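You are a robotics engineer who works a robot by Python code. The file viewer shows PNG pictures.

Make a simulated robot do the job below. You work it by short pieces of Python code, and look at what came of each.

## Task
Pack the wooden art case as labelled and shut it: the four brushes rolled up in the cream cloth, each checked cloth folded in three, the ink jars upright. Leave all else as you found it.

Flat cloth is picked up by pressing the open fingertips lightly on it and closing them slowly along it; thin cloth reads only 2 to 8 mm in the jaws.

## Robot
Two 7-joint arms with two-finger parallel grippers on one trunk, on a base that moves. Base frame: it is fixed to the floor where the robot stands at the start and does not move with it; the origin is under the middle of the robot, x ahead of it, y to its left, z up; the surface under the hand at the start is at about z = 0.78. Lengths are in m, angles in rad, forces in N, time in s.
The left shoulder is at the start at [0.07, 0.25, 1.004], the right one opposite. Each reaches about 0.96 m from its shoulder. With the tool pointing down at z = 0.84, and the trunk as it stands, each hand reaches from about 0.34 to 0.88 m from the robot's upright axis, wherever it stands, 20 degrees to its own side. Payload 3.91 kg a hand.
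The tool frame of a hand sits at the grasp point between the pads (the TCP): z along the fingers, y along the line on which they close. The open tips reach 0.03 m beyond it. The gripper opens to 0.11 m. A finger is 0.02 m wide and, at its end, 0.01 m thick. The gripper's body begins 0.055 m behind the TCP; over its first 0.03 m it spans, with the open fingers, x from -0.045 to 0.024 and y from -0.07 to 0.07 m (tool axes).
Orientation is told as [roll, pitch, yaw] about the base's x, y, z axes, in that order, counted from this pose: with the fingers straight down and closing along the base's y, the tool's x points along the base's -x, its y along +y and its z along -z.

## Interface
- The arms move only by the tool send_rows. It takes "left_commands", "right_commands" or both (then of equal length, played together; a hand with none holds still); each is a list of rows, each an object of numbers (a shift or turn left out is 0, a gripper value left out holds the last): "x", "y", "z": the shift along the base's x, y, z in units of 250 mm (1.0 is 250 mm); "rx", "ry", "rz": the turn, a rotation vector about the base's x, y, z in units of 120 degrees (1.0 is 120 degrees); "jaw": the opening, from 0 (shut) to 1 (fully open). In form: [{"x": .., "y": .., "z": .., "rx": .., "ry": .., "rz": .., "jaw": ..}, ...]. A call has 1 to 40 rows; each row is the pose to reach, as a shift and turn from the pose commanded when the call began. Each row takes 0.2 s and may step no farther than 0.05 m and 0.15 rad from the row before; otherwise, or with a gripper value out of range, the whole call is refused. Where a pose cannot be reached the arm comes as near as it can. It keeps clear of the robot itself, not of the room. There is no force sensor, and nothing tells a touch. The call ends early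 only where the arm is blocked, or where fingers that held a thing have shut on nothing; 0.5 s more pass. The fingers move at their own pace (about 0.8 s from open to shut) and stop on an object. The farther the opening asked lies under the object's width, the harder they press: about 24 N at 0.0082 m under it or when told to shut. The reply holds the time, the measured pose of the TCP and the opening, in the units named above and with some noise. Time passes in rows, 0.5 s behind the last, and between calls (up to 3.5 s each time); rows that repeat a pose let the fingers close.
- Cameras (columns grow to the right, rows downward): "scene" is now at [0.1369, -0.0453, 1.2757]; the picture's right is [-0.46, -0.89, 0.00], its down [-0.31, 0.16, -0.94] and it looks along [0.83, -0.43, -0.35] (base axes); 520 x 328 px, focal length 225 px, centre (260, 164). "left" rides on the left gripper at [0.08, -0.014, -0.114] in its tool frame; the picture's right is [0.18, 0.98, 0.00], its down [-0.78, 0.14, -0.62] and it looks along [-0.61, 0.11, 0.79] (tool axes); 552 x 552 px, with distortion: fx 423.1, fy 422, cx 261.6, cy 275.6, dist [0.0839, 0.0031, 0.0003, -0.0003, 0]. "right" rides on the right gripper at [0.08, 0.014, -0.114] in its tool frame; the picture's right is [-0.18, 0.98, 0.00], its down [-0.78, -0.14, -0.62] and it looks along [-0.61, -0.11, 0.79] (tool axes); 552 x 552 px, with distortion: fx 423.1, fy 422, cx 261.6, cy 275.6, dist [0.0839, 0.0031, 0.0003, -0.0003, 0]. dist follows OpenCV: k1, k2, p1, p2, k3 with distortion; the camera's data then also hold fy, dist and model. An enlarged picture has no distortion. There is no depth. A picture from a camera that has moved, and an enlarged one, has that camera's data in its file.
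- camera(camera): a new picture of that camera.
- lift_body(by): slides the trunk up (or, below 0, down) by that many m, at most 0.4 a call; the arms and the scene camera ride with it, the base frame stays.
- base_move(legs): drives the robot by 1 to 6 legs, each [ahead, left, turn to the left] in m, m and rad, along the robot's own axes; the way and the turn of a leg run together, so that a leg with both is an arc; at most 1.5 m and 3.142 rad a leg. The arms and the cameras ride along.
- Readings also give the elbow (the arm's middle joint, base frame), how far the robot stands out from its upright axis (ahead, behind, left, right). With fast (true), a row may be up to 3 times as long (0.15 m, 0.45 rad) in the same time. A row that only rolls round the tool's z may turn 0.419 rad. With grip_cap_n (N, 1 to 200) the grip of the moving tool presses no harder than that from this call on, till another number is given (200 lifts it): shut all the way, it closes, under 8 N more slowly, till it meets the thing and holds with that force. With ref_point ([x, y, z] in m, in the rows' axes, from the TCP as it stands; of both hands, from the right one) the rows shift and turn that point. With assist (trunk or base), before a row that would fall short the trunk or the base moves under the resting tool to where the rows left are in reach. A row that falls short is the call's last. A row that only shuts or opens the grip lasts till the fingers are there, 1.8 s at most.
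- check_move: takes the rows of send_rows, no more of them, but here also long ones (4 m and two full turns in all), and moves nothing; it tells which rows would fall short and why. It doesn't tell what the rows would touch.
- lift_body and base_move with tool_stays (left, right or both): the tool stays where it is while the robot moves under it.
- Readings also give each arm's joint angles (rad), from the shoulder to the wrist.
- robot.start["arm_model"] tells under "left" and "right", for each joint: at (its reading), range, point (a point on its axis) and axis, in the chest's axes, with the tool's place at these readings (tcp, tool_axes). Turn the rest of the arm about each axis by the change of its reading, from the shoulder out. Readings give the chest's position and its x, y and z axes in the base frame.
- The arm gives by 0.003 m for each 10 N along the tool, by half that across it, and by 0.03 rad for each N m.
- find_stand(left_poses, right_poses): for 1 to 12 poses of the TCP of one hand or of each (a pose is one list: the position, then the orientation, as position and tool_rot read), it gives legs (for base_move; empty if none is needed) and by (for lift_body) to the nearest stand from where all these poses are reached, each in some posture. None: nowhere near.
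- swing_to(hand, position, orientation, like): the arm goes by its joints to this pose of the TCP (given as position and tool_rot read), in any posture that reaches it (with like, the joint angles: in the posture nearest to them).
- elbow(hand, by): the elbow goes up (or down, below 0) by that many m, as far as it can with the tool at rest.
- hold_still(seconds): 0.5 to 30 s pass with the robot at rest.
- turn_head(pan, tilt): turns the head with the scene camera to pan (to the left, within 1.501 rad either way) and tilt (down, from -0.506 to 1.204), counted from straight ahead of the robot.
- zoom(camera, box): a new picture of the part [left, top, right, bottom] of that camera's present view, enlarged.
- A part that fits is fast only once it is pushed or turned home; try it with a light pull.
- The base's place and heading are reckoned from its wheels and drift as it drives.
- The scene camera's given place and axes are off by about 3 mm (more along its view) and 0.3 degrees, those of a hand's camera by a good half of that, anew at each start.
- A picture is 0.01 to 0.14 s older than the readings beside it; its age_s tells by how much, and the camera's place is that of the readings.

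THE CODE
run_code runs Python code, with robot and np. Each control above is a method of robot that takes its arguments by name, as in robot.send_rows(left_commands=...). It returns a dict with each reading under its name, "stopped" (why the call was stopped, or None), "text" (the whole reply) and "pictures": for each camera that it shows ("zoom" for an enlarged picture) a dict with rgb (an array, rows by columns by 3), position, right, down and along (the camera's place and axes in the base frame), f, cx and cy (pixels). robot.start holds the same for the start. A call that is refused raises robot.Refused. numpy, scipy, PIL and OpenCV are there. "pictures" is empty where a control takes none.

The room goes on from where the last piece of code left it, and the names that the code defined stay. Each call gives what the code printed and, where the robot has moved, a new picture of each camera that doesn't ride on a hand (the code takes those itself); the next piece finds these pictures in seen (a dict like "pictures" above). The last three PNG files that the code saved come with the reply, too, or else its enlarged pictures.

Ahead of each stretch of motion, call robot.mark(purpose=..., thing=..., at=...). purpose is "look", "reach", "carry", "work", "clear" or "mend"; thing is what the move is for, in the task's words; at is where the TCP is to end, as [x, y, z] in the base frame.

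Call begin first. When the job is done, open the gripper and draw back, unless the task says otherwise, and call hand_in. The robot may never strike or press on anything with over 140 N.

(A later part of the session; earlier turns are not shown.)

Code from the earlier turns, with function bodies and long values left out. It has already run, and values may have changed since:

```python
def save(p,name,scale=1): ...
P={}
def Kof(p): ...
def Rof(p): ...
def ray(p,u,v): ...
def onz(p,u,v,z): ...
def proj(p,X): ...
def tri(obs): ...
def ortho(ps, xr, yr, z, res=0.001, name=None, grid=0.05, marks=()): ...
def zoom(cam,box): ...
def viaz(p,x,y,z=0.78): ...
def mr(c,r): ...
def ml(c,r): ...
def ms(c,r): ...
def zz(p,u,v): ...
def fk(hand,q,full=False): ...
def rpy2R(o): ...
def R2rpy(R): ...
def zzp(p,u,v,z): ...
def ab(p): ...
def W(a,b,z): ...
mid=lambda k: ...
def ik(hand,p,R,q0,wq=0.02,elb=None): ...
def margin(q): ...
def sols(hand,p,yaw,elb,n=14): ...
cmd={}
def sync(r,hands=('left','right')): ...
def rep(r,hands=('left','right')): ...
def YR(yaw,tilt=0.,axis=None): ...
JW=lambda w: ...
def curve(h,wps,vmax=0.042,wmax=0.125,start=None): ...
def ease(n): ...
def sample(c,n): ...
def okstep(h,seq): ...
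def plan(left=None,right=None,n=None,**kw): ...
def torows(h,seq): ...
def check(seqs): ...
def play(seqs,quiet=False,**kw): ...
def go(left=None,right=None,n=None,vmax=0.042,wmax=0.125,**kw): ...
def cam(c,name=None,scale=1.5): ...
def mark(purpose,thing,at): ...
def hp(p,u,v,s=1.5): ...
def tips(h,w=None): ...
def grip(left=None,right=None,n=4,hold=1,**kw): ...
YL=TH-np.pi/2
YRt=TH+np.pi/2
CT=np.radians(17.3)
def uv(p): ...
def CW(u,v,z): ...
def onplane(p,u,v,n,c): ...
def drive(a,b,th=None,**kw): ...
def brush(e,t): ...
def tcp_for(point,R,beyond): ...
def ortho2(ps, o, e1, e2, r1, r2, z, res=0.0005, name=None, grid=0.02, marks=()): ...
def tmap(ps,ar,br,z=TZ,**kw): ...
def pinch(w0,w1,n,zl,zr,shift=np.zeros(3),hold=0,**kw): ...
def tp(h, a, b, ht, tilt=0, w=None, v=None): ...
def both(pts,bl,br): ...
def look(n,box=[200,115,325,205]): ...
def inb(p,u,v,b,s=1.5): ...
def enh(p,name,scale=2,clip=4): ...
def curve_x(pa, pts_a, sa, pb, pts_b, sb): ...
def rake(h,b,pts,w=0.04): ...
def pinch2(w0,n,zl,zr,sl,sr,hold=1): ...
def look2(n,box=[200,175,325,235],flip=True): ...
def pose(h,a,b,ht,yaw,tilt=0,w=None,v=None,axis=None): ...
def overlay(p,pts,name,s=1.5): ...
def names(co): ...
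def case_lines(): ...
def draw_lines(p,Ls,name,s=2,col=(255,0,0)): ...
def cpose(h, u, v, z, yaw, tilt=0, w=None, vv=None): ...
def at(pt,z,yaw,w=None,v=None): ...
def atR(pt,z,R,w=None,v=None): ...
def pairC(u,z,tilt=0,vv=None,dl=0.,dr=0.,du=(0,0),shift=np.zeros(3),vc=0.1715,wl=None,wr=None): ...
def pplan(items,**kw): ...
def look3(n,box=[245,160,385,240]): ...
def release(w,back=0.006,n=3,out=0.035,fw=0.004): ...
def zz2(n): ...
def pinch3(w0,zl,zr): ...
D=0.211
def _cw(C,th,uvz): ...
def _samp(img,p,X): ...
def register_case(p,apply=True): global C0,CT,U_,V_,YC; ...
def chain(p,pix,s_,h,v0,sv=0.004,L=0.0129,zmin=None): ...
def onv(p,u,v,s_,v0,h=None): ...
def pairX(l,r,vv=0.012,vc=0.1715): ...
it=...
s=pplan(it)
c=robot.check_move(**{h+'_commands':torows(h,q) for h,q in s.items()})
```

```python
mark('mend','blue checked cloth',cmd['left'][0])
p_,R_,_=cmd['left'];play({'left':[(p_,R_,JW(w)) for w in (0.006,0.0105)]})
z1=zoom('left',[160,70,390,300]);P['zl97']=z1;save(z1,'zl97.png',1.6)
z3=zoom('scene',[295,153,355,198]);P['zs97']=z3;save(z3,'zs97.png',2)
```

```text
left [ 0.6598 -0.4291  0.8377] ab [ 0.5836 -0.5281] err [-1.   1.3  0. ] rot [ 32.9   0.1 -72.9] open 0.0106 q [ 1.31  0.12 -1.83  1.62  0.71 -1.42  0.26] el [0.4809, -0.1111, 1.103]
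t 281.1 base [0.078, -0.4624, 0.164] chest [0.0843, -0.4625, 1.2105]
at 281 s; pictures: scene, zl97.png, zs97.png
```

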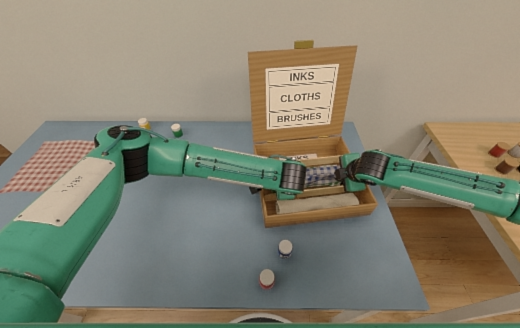

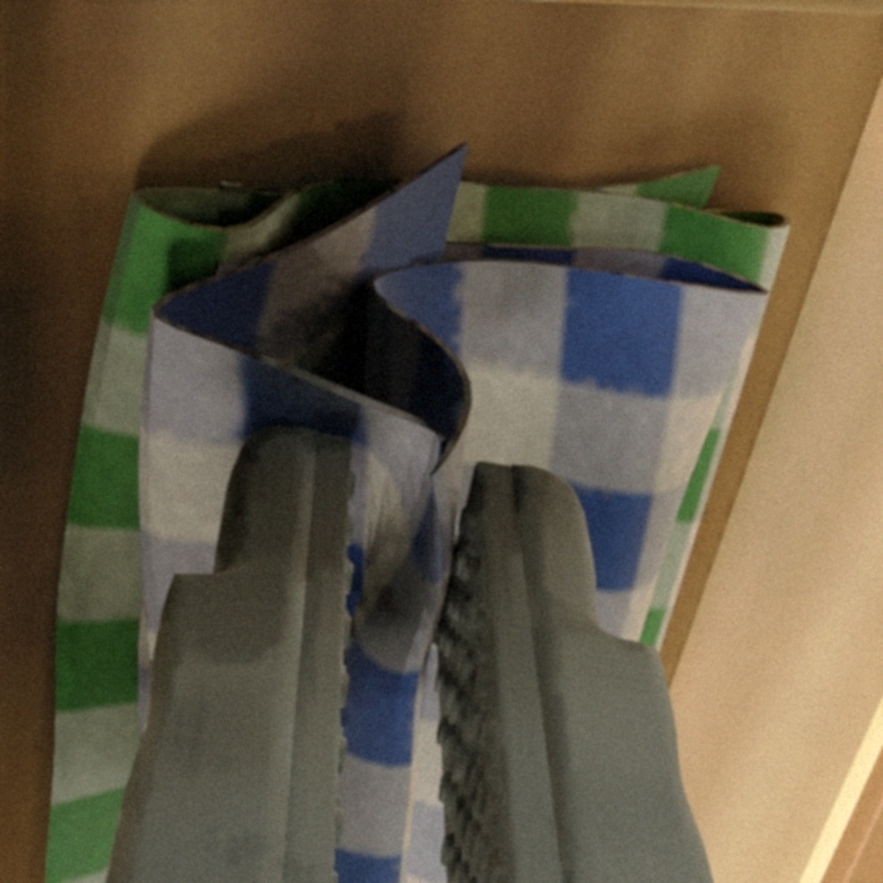

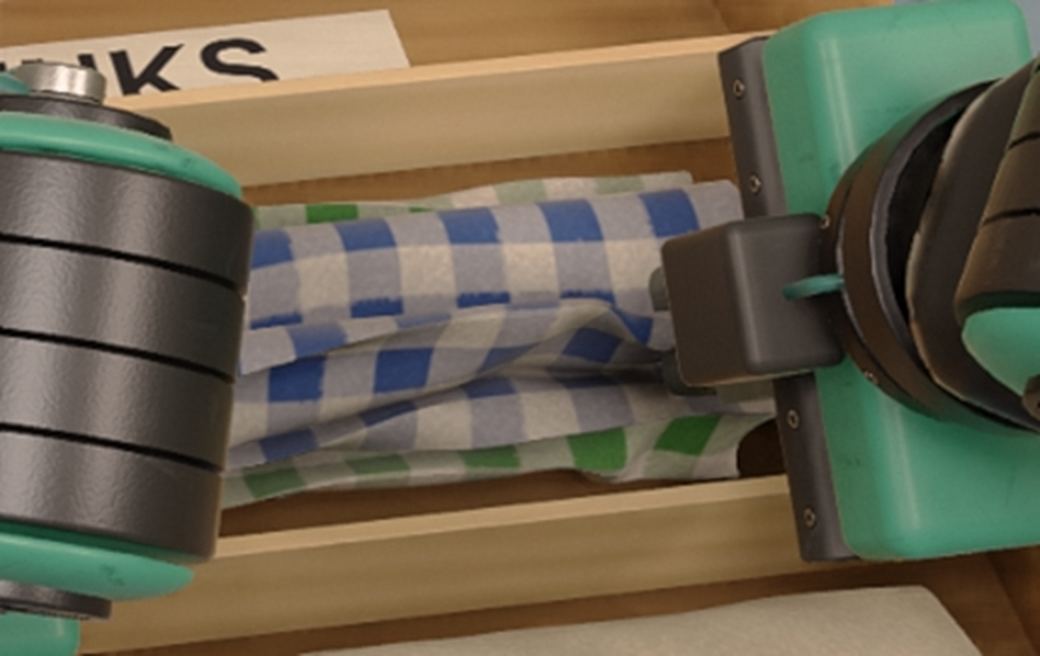

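```python
q=cpose('left',0.1445,0.1715-D/2+0.001,0.8085,CT-np.pi/2,22,0.023,0.004)
go(left=[q])
z1=zoom('left',[160,70,390,300]);P['zl98']=z1;save(z1,'zl98.png',1.6)
```

```text
left [ 0.6686 -0.4286  0.833 ] ab [ 0.5924 -0.529 ] err [0.2 0.5 0.2] rot [ 22.   -0.1 -72.8] open 0.0214 q [ 1.3   0.13 -1.76  1.53  0.9  -1.37  0.11] el [0.479, -0.108, 1.0989]
t 282.2 base [0.078, -0.4624, 0.164] chest [0.0845, -0.4625, 1.2105]
at 282 s; pictures: scene, zl98.png
```

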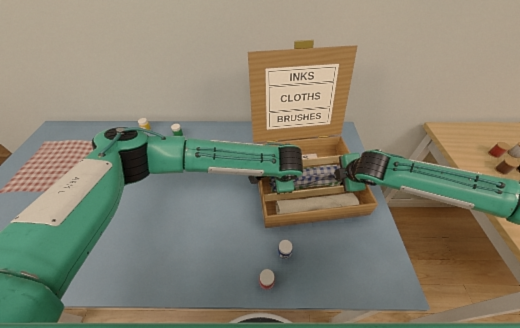

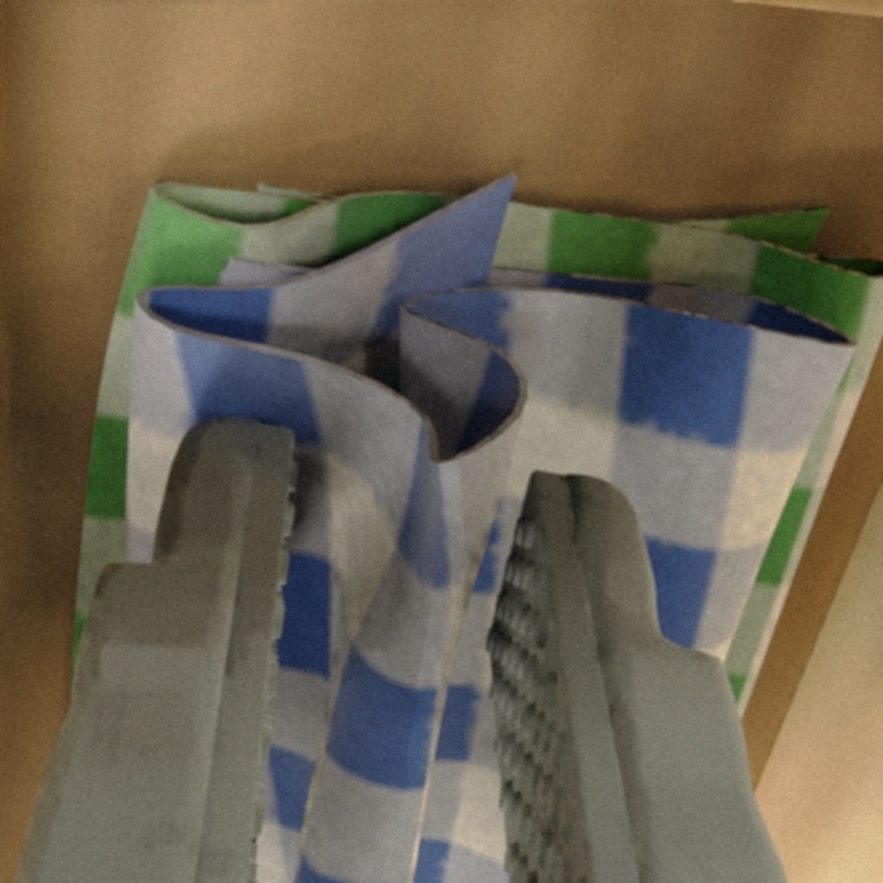

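```python
p_,R_,_=cmd['left'];play({'left':[(p_,R_,JW(w)) for w in (0.019,0.015,0.0115,0.008,0.0045)]})
z1=zoom('left',[160,70,390,300]);P['zl99']=z1;save(z1,'zl99.png',1.6)
```

```text
left [ 0.6681 -0.4281  0.8331] ab [ 0.592  -0.5284] err [-0.3  1.   0.3] rot [ 21.8  -0.1 -72.9] open 0.0046 q [ 1.3   0.13 -1.76  1.54  0.91 -1.37  0.1 ] el [0.4792, -0.1071, 1.099]
t 284.6 base [0.078, -0.4624, 0.164] chest [0.0844, -0.4626, 1.2105]
at 285 s; pictures: scene, zl99.png
```

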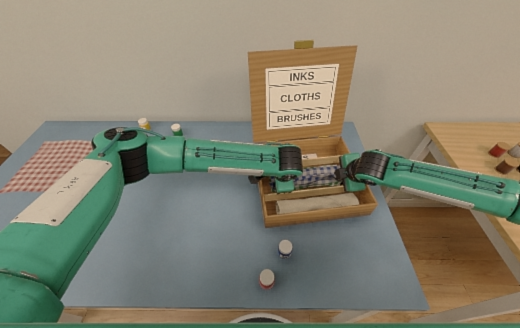

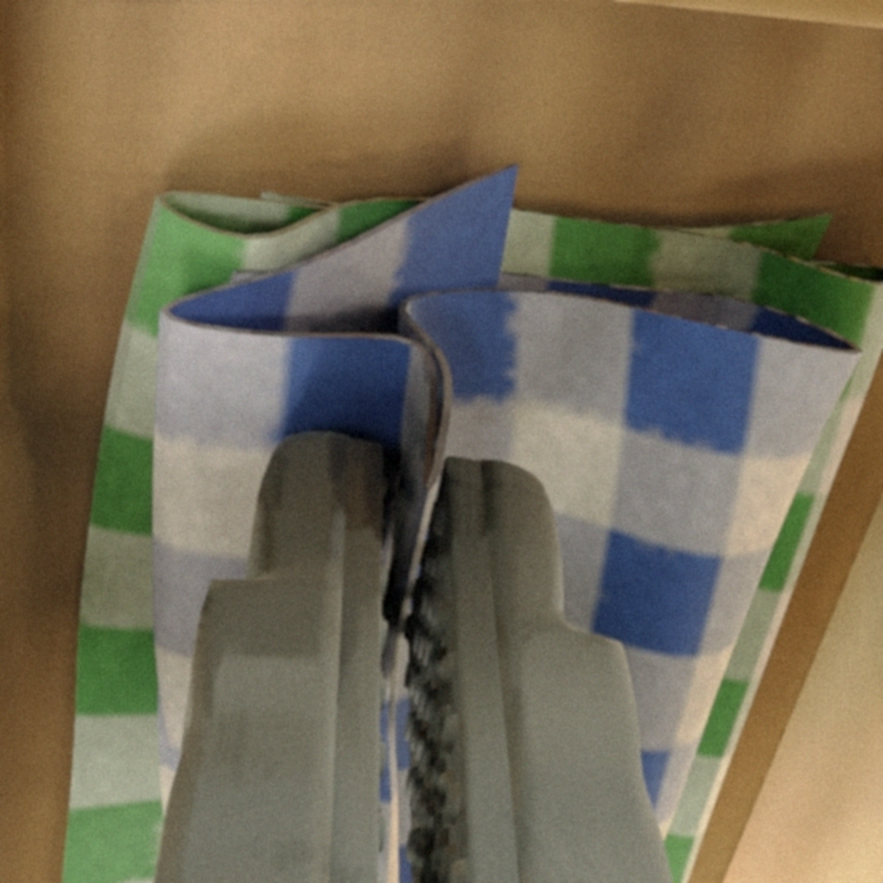

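```python
p_,R_,_=cmd['left'];play({'left':[(p_,R_,JW(0.0029))]*2})
it=[pairX((0.160,0.835,26),(0.155,0.832,32),0.012),pairX((0.185,0.862,30),(0.180,0.855,32),0.012),pairX((0.203,0.874,32),(0.198,0.868,32),0.012)]
s=pplan(it)
mark('mend','blue checked cloth',it[-1][0][0])
play(s)
z1=zoom('left',[60,40,360,340]);P['zl100']=z1;save(z1,'zl100.png',1.6)
z2=zoom('right',[190,40,490,340]);P['zr100']=z2;save(z2,'zr100.png',1.6)
z3=zoom('scene',[280,143,360,198]);P['zs100']=z3;save(z3,'zs100.png',2)
```

```text
left [ 0.6677 -0.4279  0.833 ] ab [ 0.5916 -0.5281] err [-0.7  1.2  0.2] rot [ 22.2   0.  -72.9] open 0.0028 q [ 1.3   0.13 -1.76  1.54  0.9  -1.37  0.11] el [0.4792, -0.1071, 1.099]
t 285.4 base [0.078, -0.4624, 0.164] chest [0.0844, -0.4625, 1.2105]
left [ 0.7191 -0.4111  0.8958] ab [ 0.645  -0.5197] err [-0.4  1.1 -0.1] rot [ 32.   -0.1 -72.9] open 0.0028 q [ 1.4   0.14 -1.75  1.53  0.83 -1.38  0.1 ] el [0.488, -0.102, 1.139]
right [ 0.7772 -0.6139  0.8983] ab [ 0.6703 -0.7291] err [0.2 1.4 0.4] rot [-32.    0.2 107.2] open 0.009 q [ 1.24  0.91 -1.52  1.8   0.87 -1.04 -0.64] el [0.4849, -0.954, 1.1261]
t 287.6 base [0.0779, -0.4624, 0.164] chest [0.0847, -0.4623, 1.2106]
at 288 s; pictures: scene, zl100.png, zr100.png, zs100.png
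```

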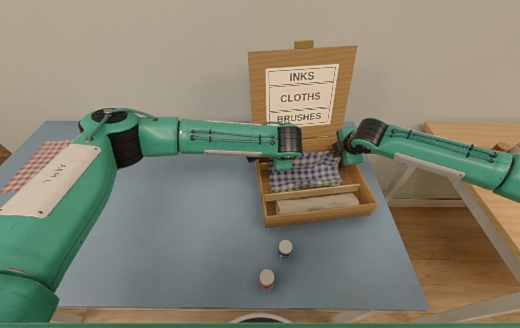

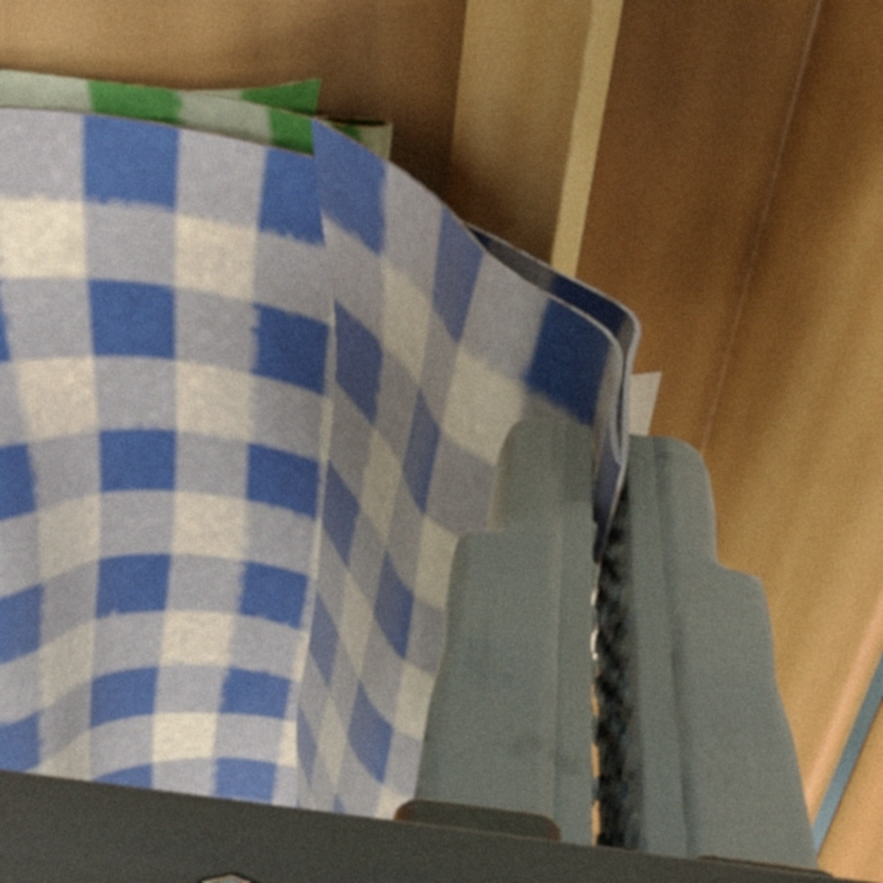

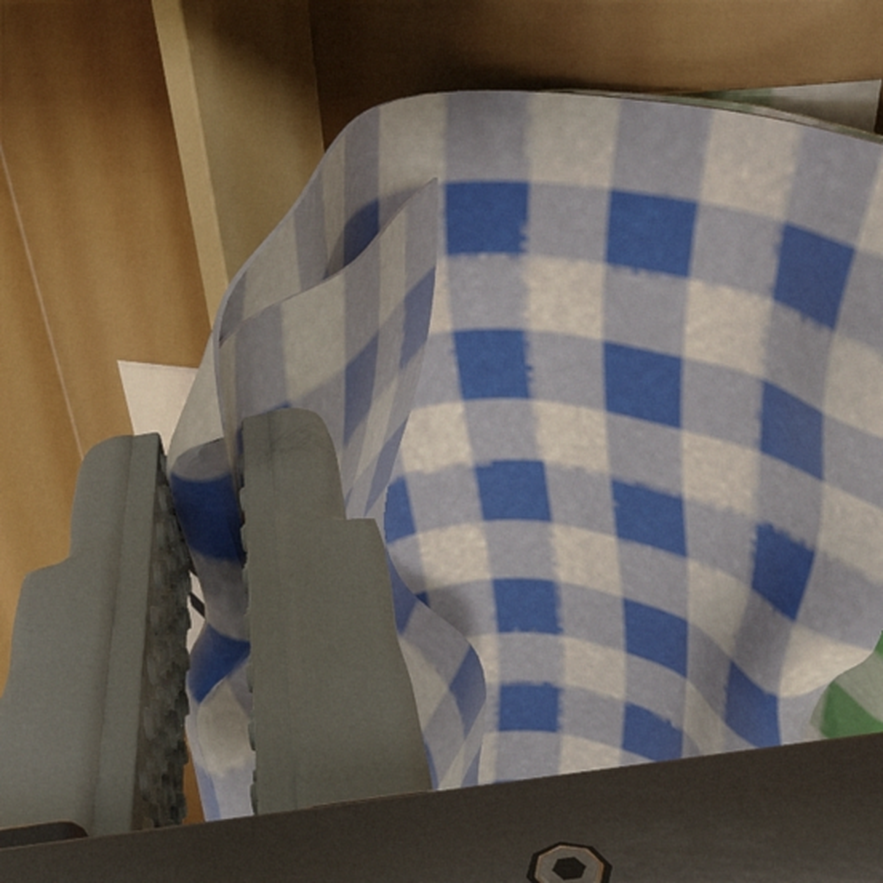

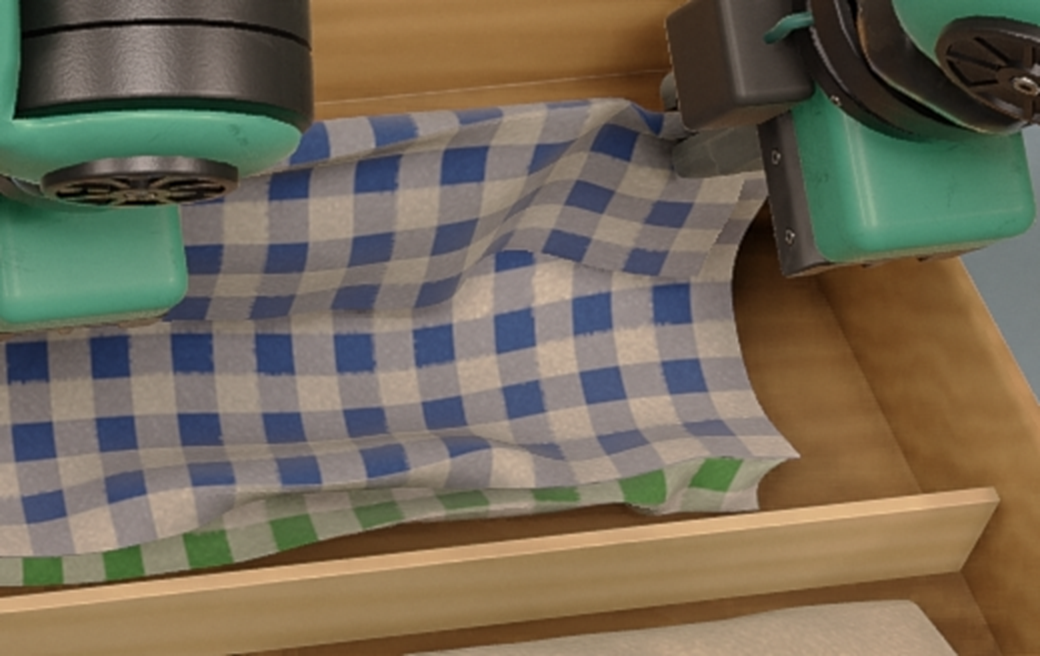

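```python
z3=zoom('scene',[280,165,345,195]);P['zs101']=z3;save(z3,'zs101.png',2)
cam('left','l101');cam('right','r101')
for k,q in zip((0,1,2,3,4,5,6),[(313,117),(324,222),(335,303),(333,385),(328,455),(322,525),(315,582)]):
    print('L',k,[onv(P['zl100'],*q,1.6,v0+k*0.0127,'left') for v0 in (0.042,)])
for k,q in zip((0,1,2,3,4,5,6,7,8),[(437,178),(435,268),(426,345),(410,415),(388,480),(392,550),(415,598),(470,645),(485,700)]):
    print('R',k,[onv(P['zr100'],*q,1.6,v0-k*0.0115,'right') for v0 in (0.299,)])
```

```text
L 0 [array([0.195, 0.042, 0.796])]
L 1 [array([0.194, 0.055, 0.805])]
L 2 [array([0.196, 0.067, 0.806])]
L 3 [array([0.195, 0.08 , 0.809])]
L 4 [array([0.195, 0.093, 0.809])]
L 5 [array([0.194, 0.106, 0.811])]
L 6 [array([0.194, 0.118, 0.81 ])]
R 0 [array([0.188, 0.299, 0.819])]
R 1 [array([0.188, 0.288, 0.822])]
R 2 [array([0.19 , 0.276, 0.822])]
R 3 [array([0.194, 0.264, 0.822])]
R 4 [array([0.198, 0.253, 0.824])]
R 5 [array([0.197, 0.242, 0.826])]
R 6 [array([0.196, 0.23 , 0.823])]
R 7 [array([0.188, 0.218, 0.818])]
R 8 [array([0.186, 0.207, 0.819])]
at 288 s; pictures: zs101.png, l101.png, r101.png
```

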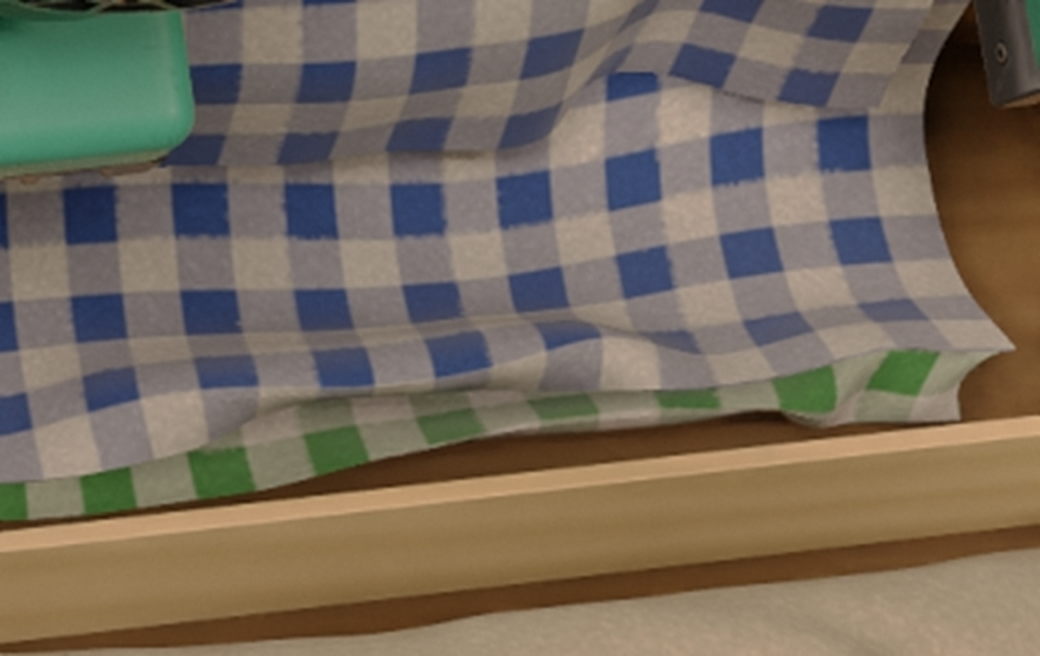

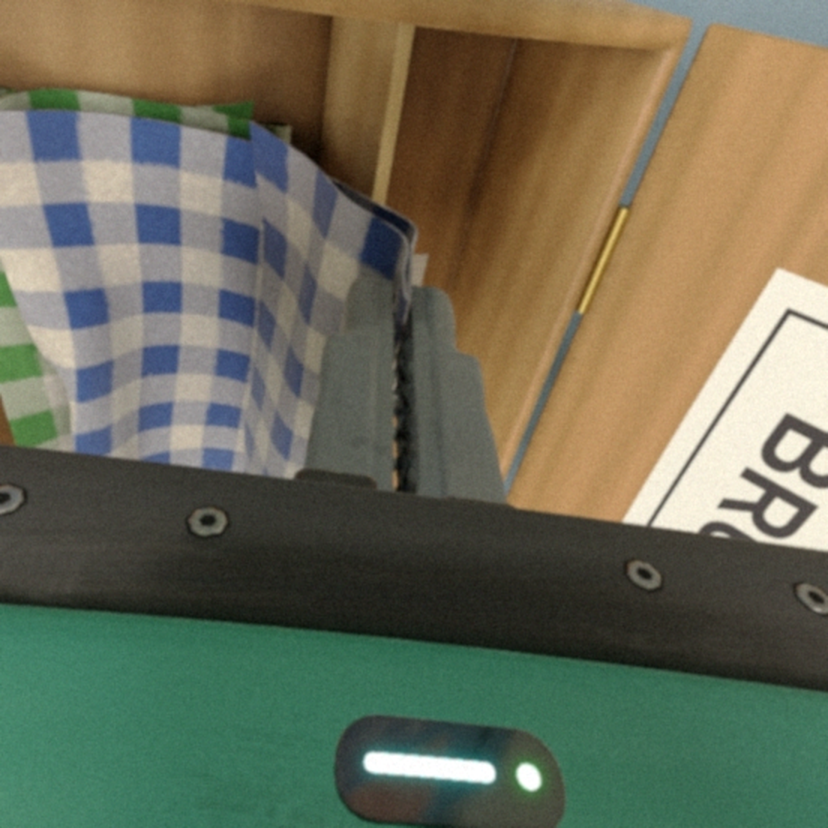

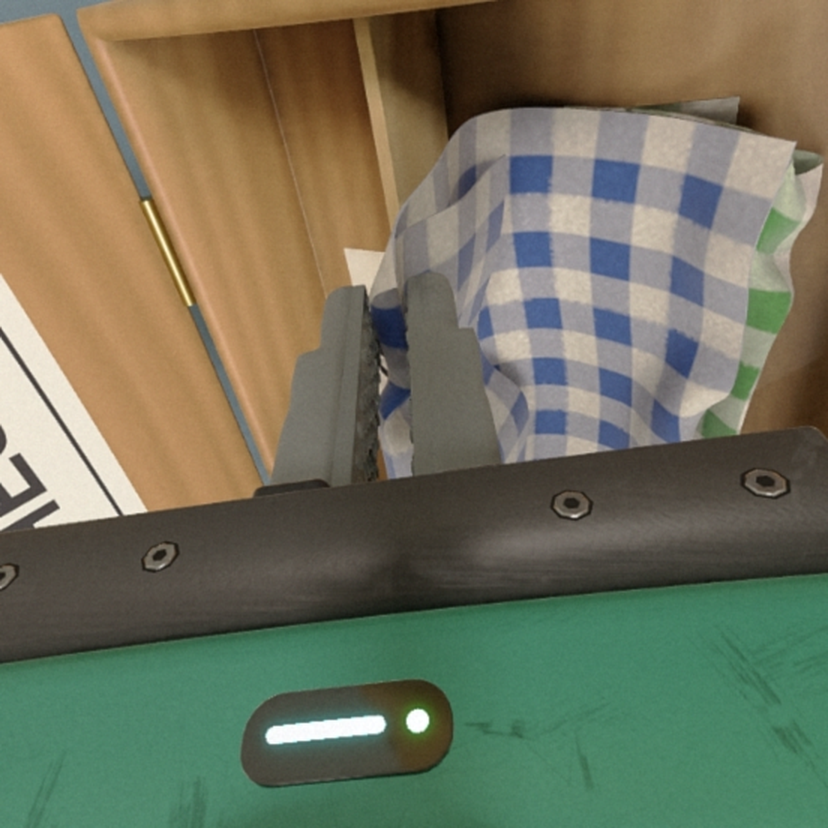

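```python
D=0.213
it=[pairX((0.202,0.862,33),(0.199,0.858,33),0.01),pairX((0.183,0.842,33),(0.183,0.840,33),0.012),pairX((0.163,0.823,33),(0.164,0.822,33),0.012),pairX((0.143,0.815,33),(0.142,0.815,33),0.01)]
s=pplan(it)
mark('work','blue checked cloth',it[-1][1][0])
play(s)
def ends(n):
    z1=zoom('left',[160,70,390,300]);P['zl%s'%n]=z1;save(z1,'zl%s.png'%n,1.5)
    z2=zoom('right',[120,60,350,290]);P['zr%s'%n]=z2;save(z2,'zr%s.png'%n,1.5)
    z3=zoom('scene',[295,153,355,198]);P['zs%s'%n]=z3;save(z3,'zs%s.png'%n,2)
ends(102)
```

```text
left [ 0.6613 -0.4277  0.837 ] ab [ 0.5853 -0.5269] err [-0.2  1.4  0.3] rot [ 32.8   0.  -72.9] open 0.0028 q [ 1.31  0.12 -1.84  1.62  0.71 -1.41  0.26] el [0.481, -0.1101, 1.104]
right [ 0.7228 -0.6314  0.8449] ab [ 0.6138 -0.7378] err [-0.6  1.5  0.2] rot [-32.9   0.2 107.2] open 0.009 q [ 1.12  0.98 -1.57  1.91  0.69 -0.98 -0.51] el [0.4559, -0.977, 1.108]
t 290.1 base [0.078, -0.4624, 0.164] chest [0.0843, -0.4625, 1.2104]
at 290 s; pictures: scene, zl102.png, zr102.png, zs102.png
```

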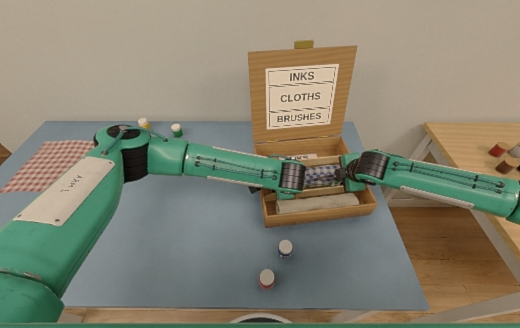

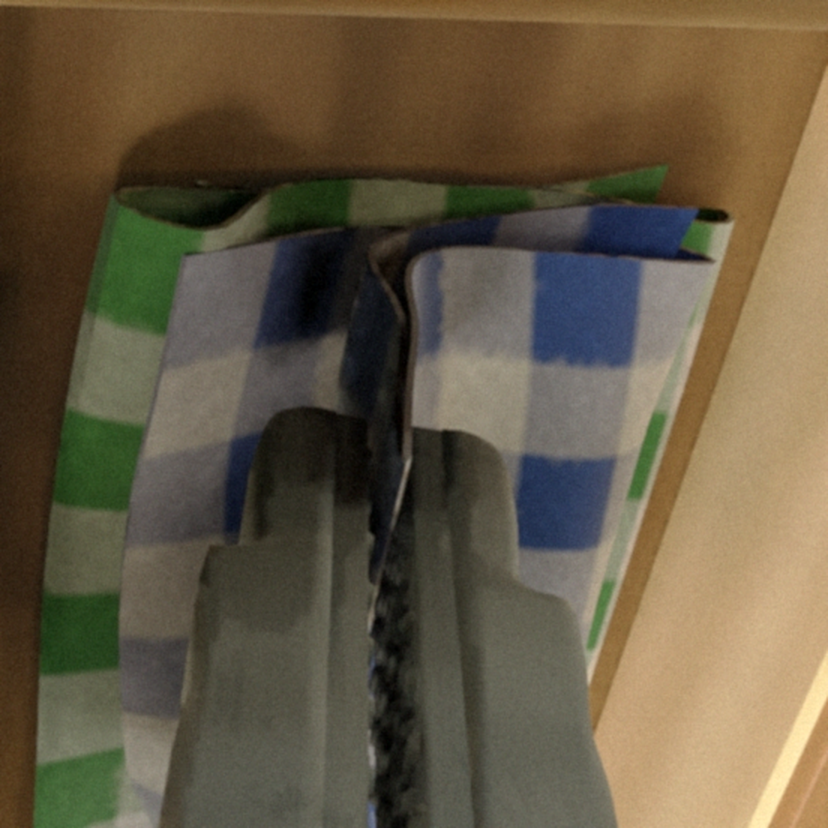

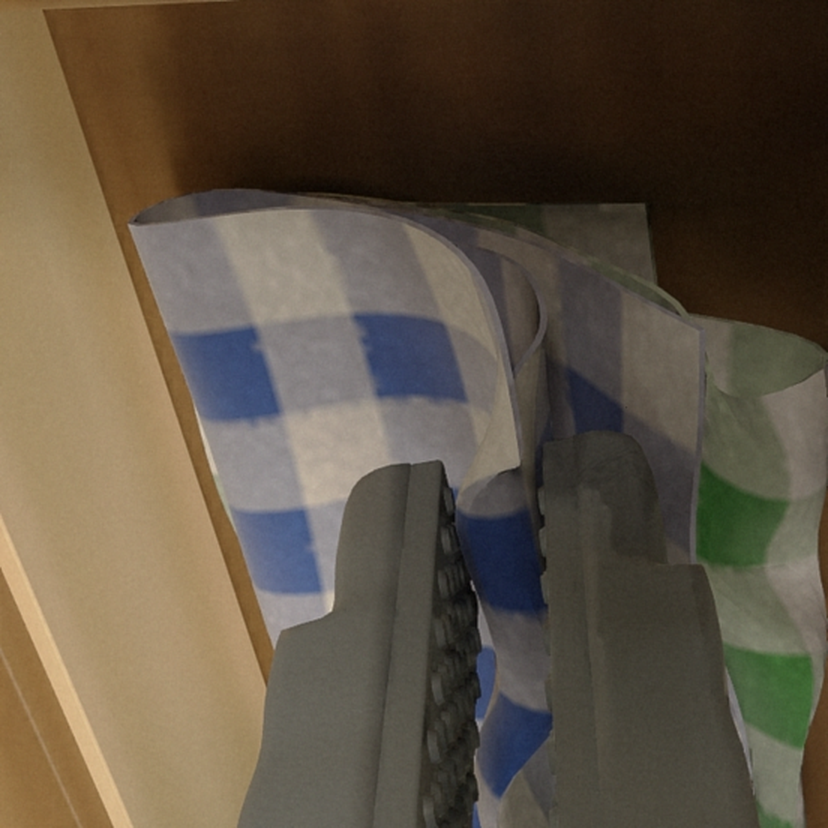

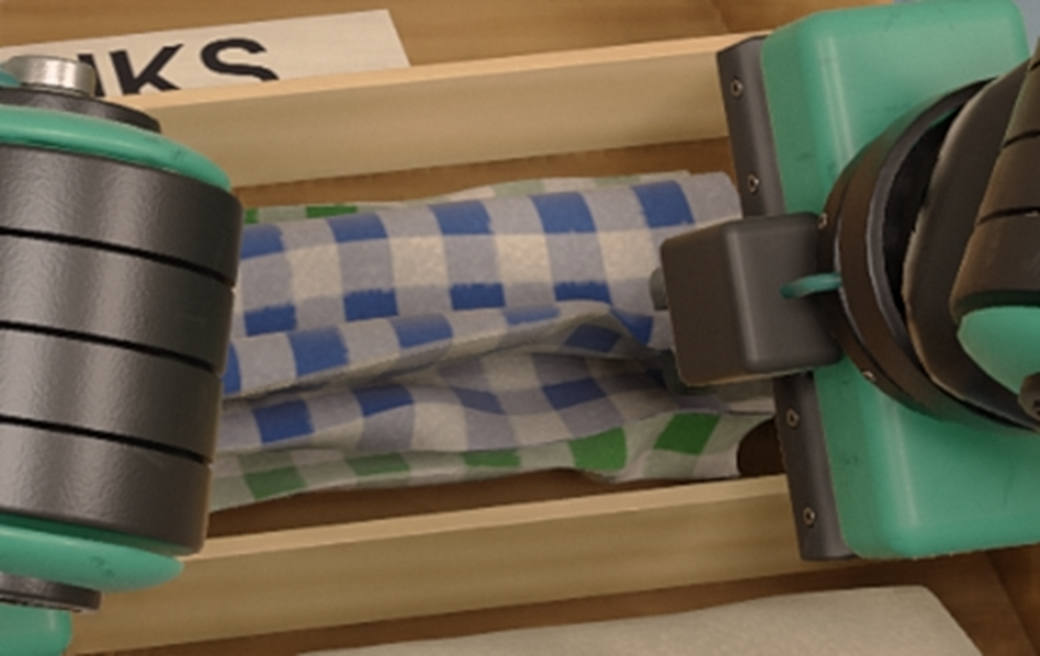

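```python
play(pplan([pairX((0.1375,0.813,33),(0.1365,0.814,33),0.006)]),quiet=True)
mark('clear','blue checked cloth',cmd['right'][0]+[0,0,0.03])
play(release(0.026))
ends(103)
```

```text
left [ 0.6393 -0.4346  0.8673] ab [ 0.5625 -0.5302] err [0.3 1.5 0. ] rot [ 33.2   0.  -72.9] open 0.0258 q [ 1.34  0.13 -1.81  1.72  0.73 -1.5   0.3 ] el [0.484, -0.1079, 1.115]
right [ 0.7011 -0.6387  0.8764] ab [ 0.5913 -0.7415] err [0.2 1.2 0.1] rot [-3.270e+01  1.000e-01  1.072e+02] open 0.026 q [ 1.15  1.04 -1.54  2.02  0.72 -1.03 -0.5 ] el [0.4431, -0.994, 1.1221]
t 292.9 base [0.078, -0.4624, 0.164] chest [0.0846, -0.4625, 1.2103]
at 293 s; pictures: scene, zl103.png, zr103.png, zs103.png
```

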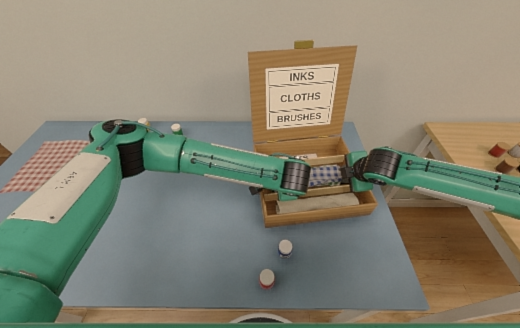

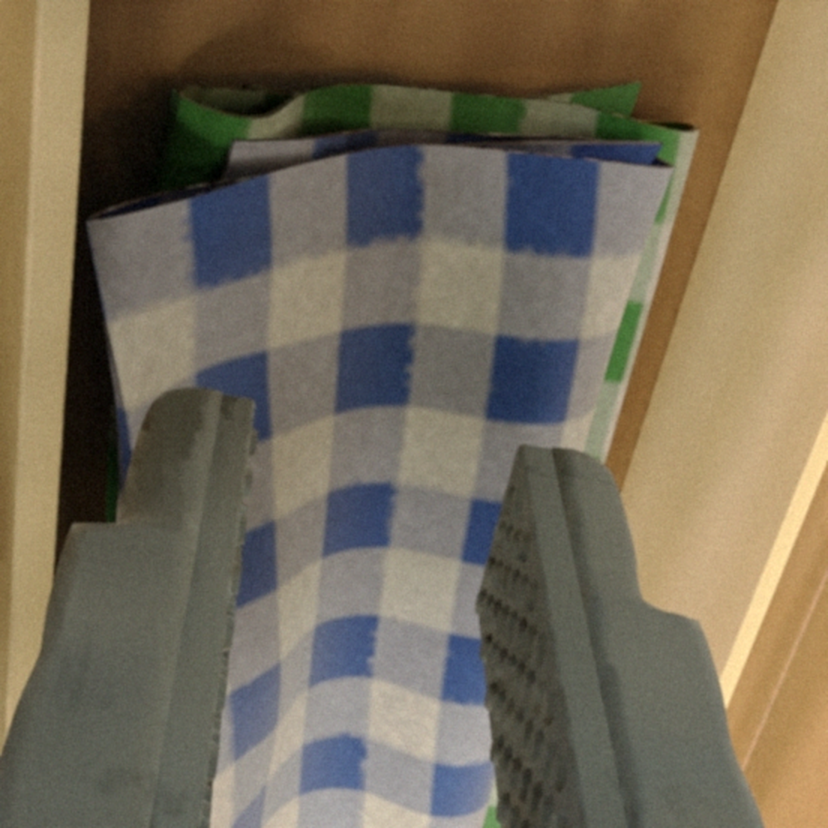

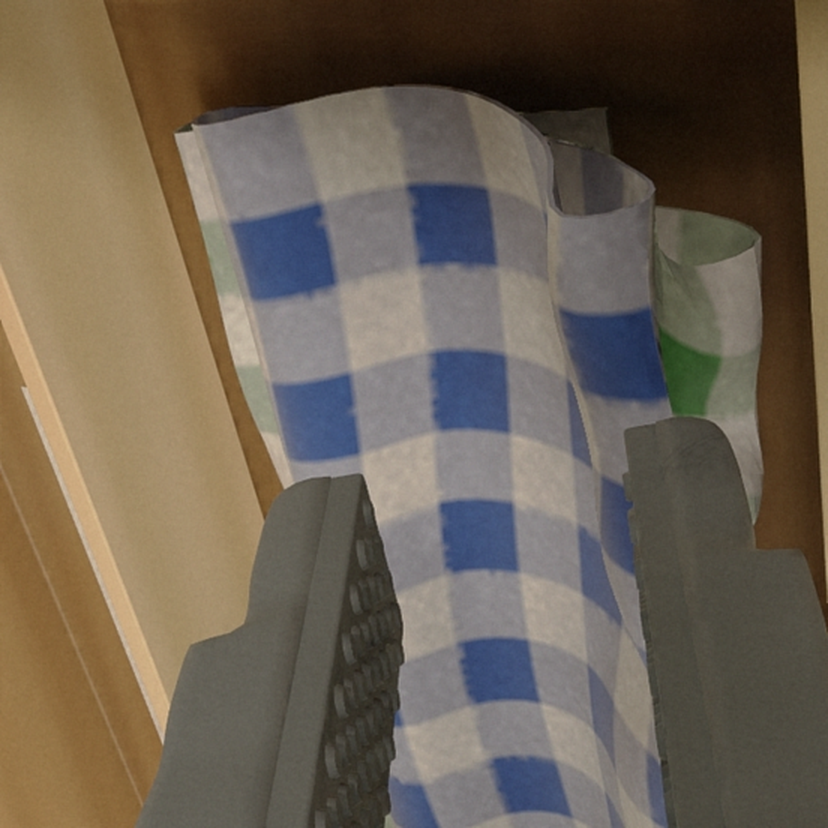

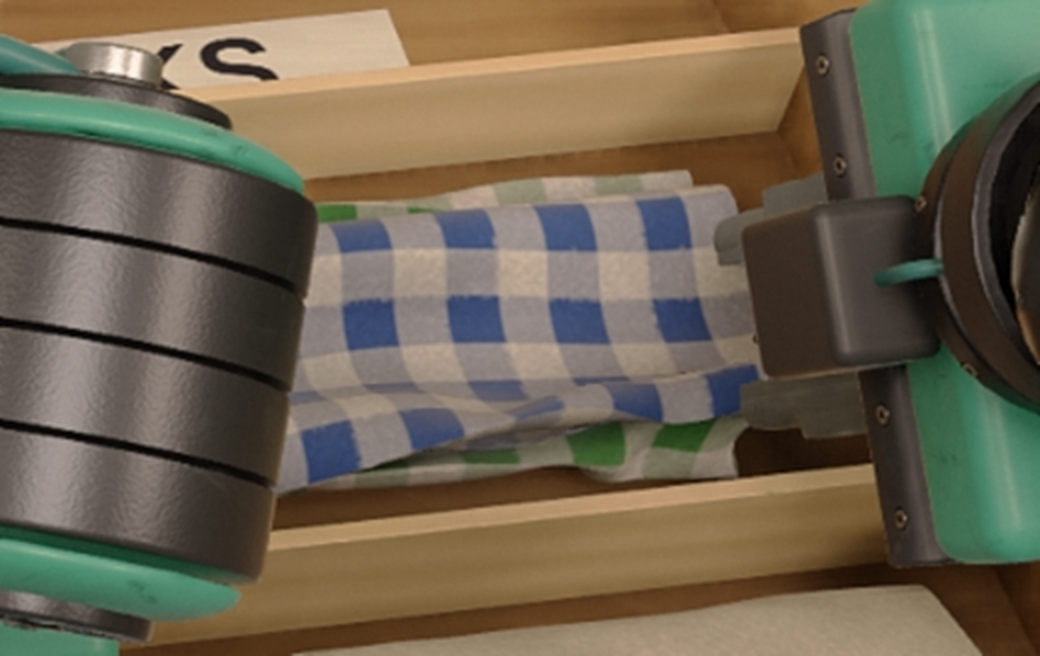

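```python
for nm,(u,v),(x,y) in [('loop top',(608,355),(733,390)),('cell5',(452,223),(682,320)),('cell7',(285,252),(665,222)),('cell5b',(472,390),(578,322)),('green',(690,372),(680,437))]:
    X,res=tri([hp(P['zr103'],u,v,1.5),zz(P['zs103'],x,y)]);print(nm,uv(X),res)
cam('right','r103');cam('left','l103')
```

```text
loop top [0.1272 0.2793 0.8127] [0.0009 0.0009]
cell5 [0.1647 0.2862 0.7909] [0.0006 0.0006]
cell7 [0.186  0.2862 0.8037] [0.0003 0.0003]
cell5b [0.1676 0.2602 0.7906] [0.0005 0.0005]
green [0.1256 0.2697 0.797 ] [0.0005 0.0005]
at 293 s; pictures: r103.png, l103.png
```

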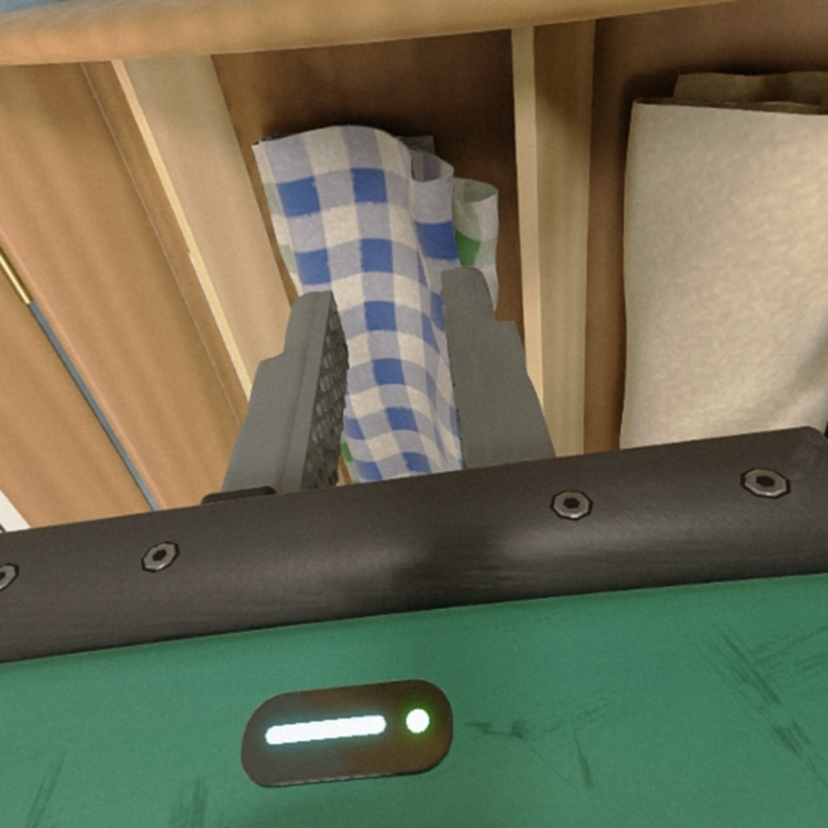

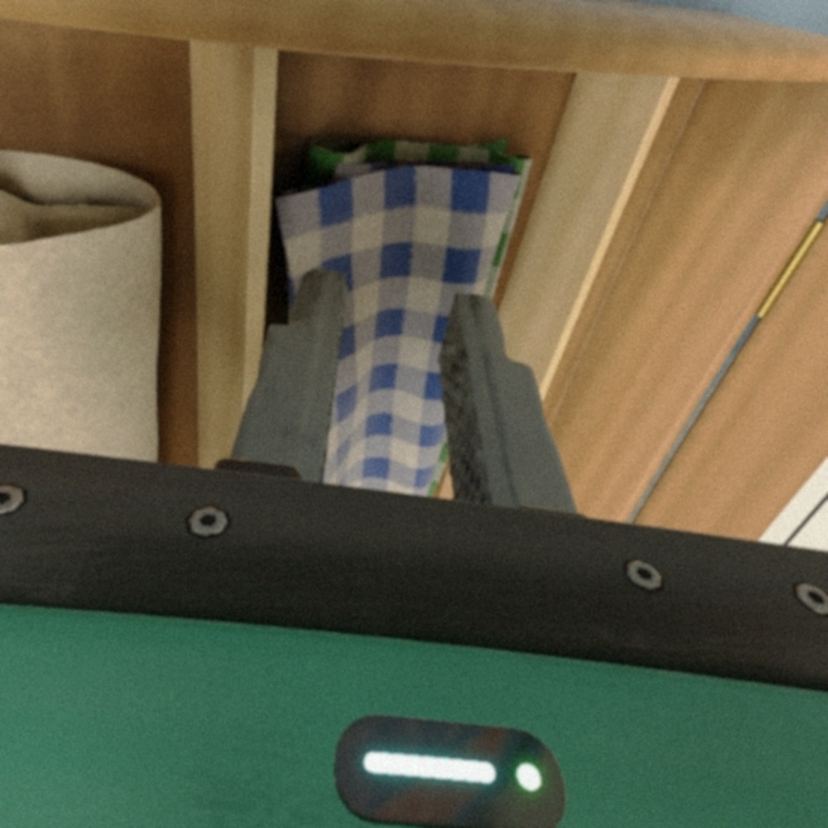

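```python
YRc=CT+np.pi/2
Rr=[cpose('right',0.141,0.264,0.830,YRc,14,0.004,0.012),cpose('right',0.136,0.262,0.816,YRc,10,0.004,0.008),cpose('right',0.126,0.262,0.805,YRc,8,0.004,0.007),cpose('right',0.123,0.262,0.7965,YRc,8,0.004,0.005)]
mark('work','blue checked cloth',Rr[-1][0])
go(right=Rr)
z2=zoom('right',[120,60,350,290]);save(z2,'zr104.png',1.5)
go(right=[cpose('right',0.122,0.262,0.84,YRc,8,0.006,0.02)])
z2=zoom('right',[120,40,370,290]);save(z2,'zr105.png',1.5)
z3=zoom('scene',[295,153,355,198]);save(z3,'zs105.png',2)
```

```text
right [ 0.7123 -0.6183  0.8309] ab [ 0.6055 -0.7232] err [0.1 1.3 0.2] rot [-8.200e+00 -1.000e-01  1.074e+02] open 0.0041 q [ 1.22  0.84 -1.58  1.72  1.18 -1.23 -0.76] el [0.4981, -0.934, 1.1139]
t 295.7 base [0.078, -0.4624, 0.164] chest [0.0845, -0.4623, 1.2106]
right [ 0.7115 -0.6185  0.8749] ab [ 0.6047 -0.7232] err [0.3 1.4 0.7] rot [-8.200e+00 -1.000e-01  1.074e+02] open 0.0062 q [ 1.27  0.87 -1.55  1.78  1.23 -1.31 -0.76] el [0.497, -0.9409, 1.1299]
t 297.1 base [0.078, -0.4624, 0.164] chest [0.0845, -0.4624, 1.2106]
at 297 s; pictures: scene, zr104.png, zr105.png, zs105.png
```

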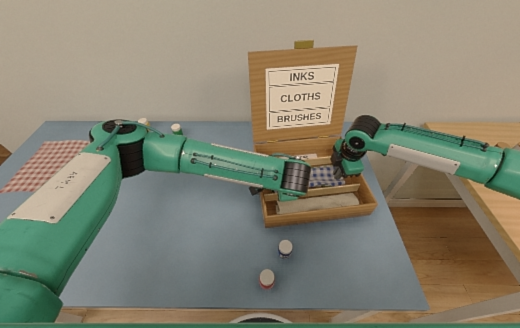

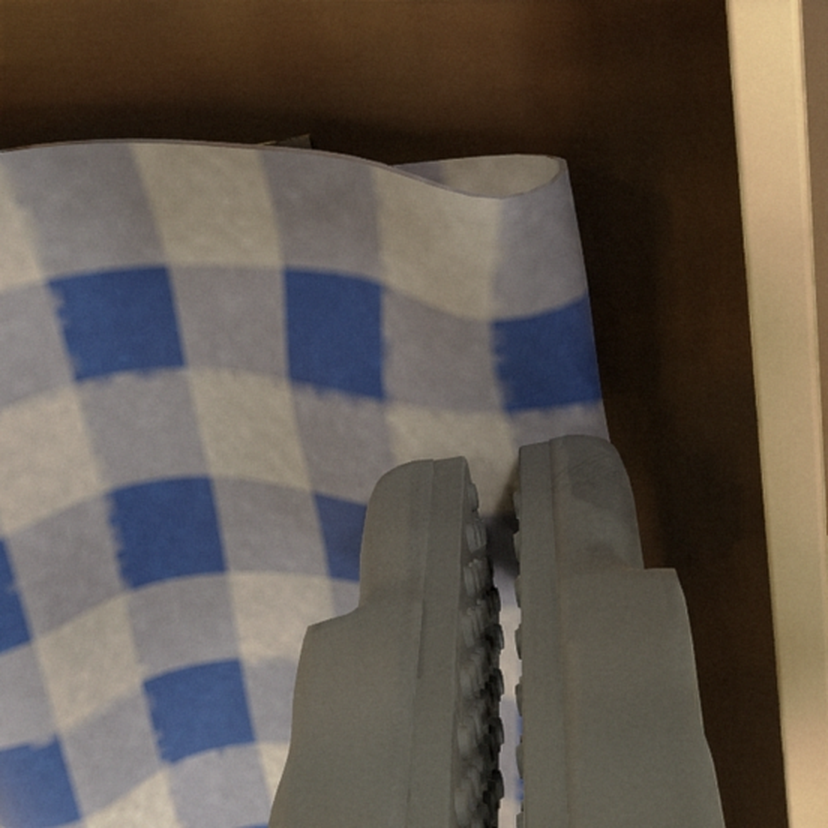

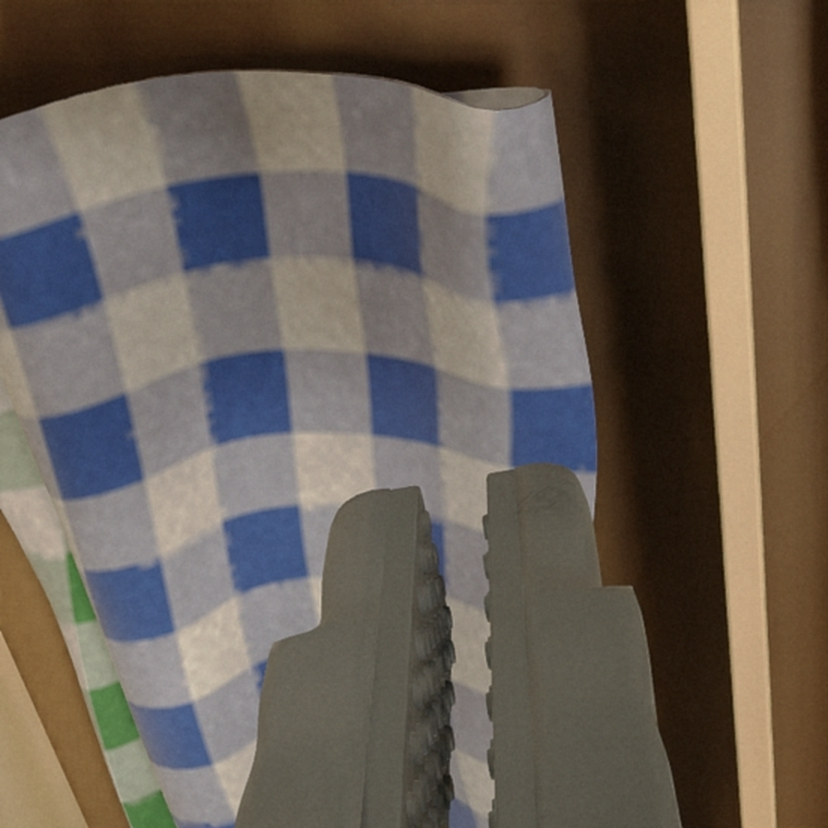

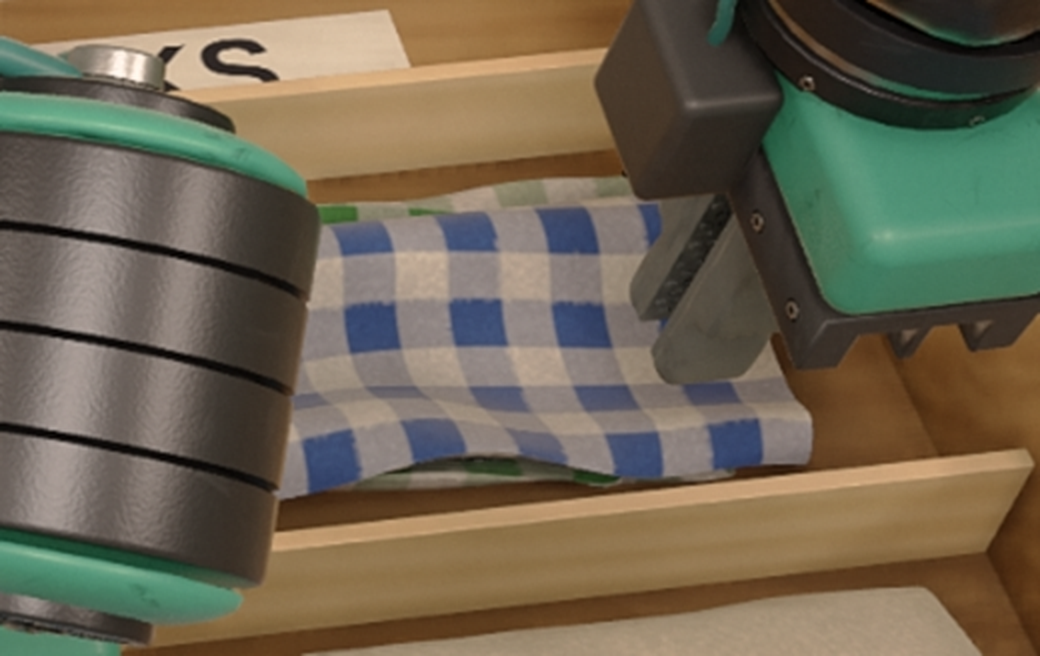

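```python
e=pairC(0.135,0.885,12,wl=0.04,wr=0.03)
L=[e[0],pose('left',0.655,-0.29,0.11,YL,0,0.047)]
Rr=[e[1],pose('right',0.655,-0.50,0.11,YRt,0,0.047)]
mark('reach','red checked cloth',W(0.65,0.225,0.812))
go(L,Rr)
z=zoom('scene',[260,155,360,225]);P['z106']=z;save(z,'z106.png',2)
r=drive(0.0,0.265)
cam('left','l107');cam('right','r107')
```

```text
left [ 0.6923 -0.1817  0.9176] ab [ 0.6548 -0.2889] err [-0.3  1.1  0.1] rot [  0.1  -0.1 -80.9] open 0.0458 q [ 1.38  0.59 -1.55  1.51  1.42 -1.48 -0.66] el [0.4051, 0.0561, 1.147]
right [ 0.7259 -0.388   0.925 ] ab [ 0.6554 -0.4979] err [ 0.1  2.1 -0.5] rot [ 0.1  0.1 99.4] open 0.0465 q [ 1.37  0.3  -1.51  1.38  1.38 -1.53 -0.49] el [0.582, -0.7319, 1.136]
t 300.8 base [0.0779, -0.4624, 0.164] chest [0.085, -0.4601, 1.2098]
left [0.5717 0.5545 0.9178] ab [0.6522 0.4571] err [0. 0. 0.] rot [  0.1  -0.2 -81.5] open 0.0458 q [ 1.38  0.59 -1.54  1.51  1.42 -1.48 -0.66] el [0.2872, 0.7939, 1.147]
right [0.6026 0.3474 0.9252] ab [0.65   0.2477] err [0. 0. 0.] rot [ 0.1  0.2 98.8] open 0.0465 q [ 1.38  0.3  -1.51  1.38  1.38 -1.53 -0.49] el [0.4551, 0.004, 1.136]
t 305.3 base [-0.0458, 0.2812, 0.153] chest [-0.0388, 0.2828, 1.2098]
leg [-0.002  0.734 -0.005] base ab [-0.0007  0.2849]
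at 305 s; pictures: scene, z106.png, l107.png, r107.png
```

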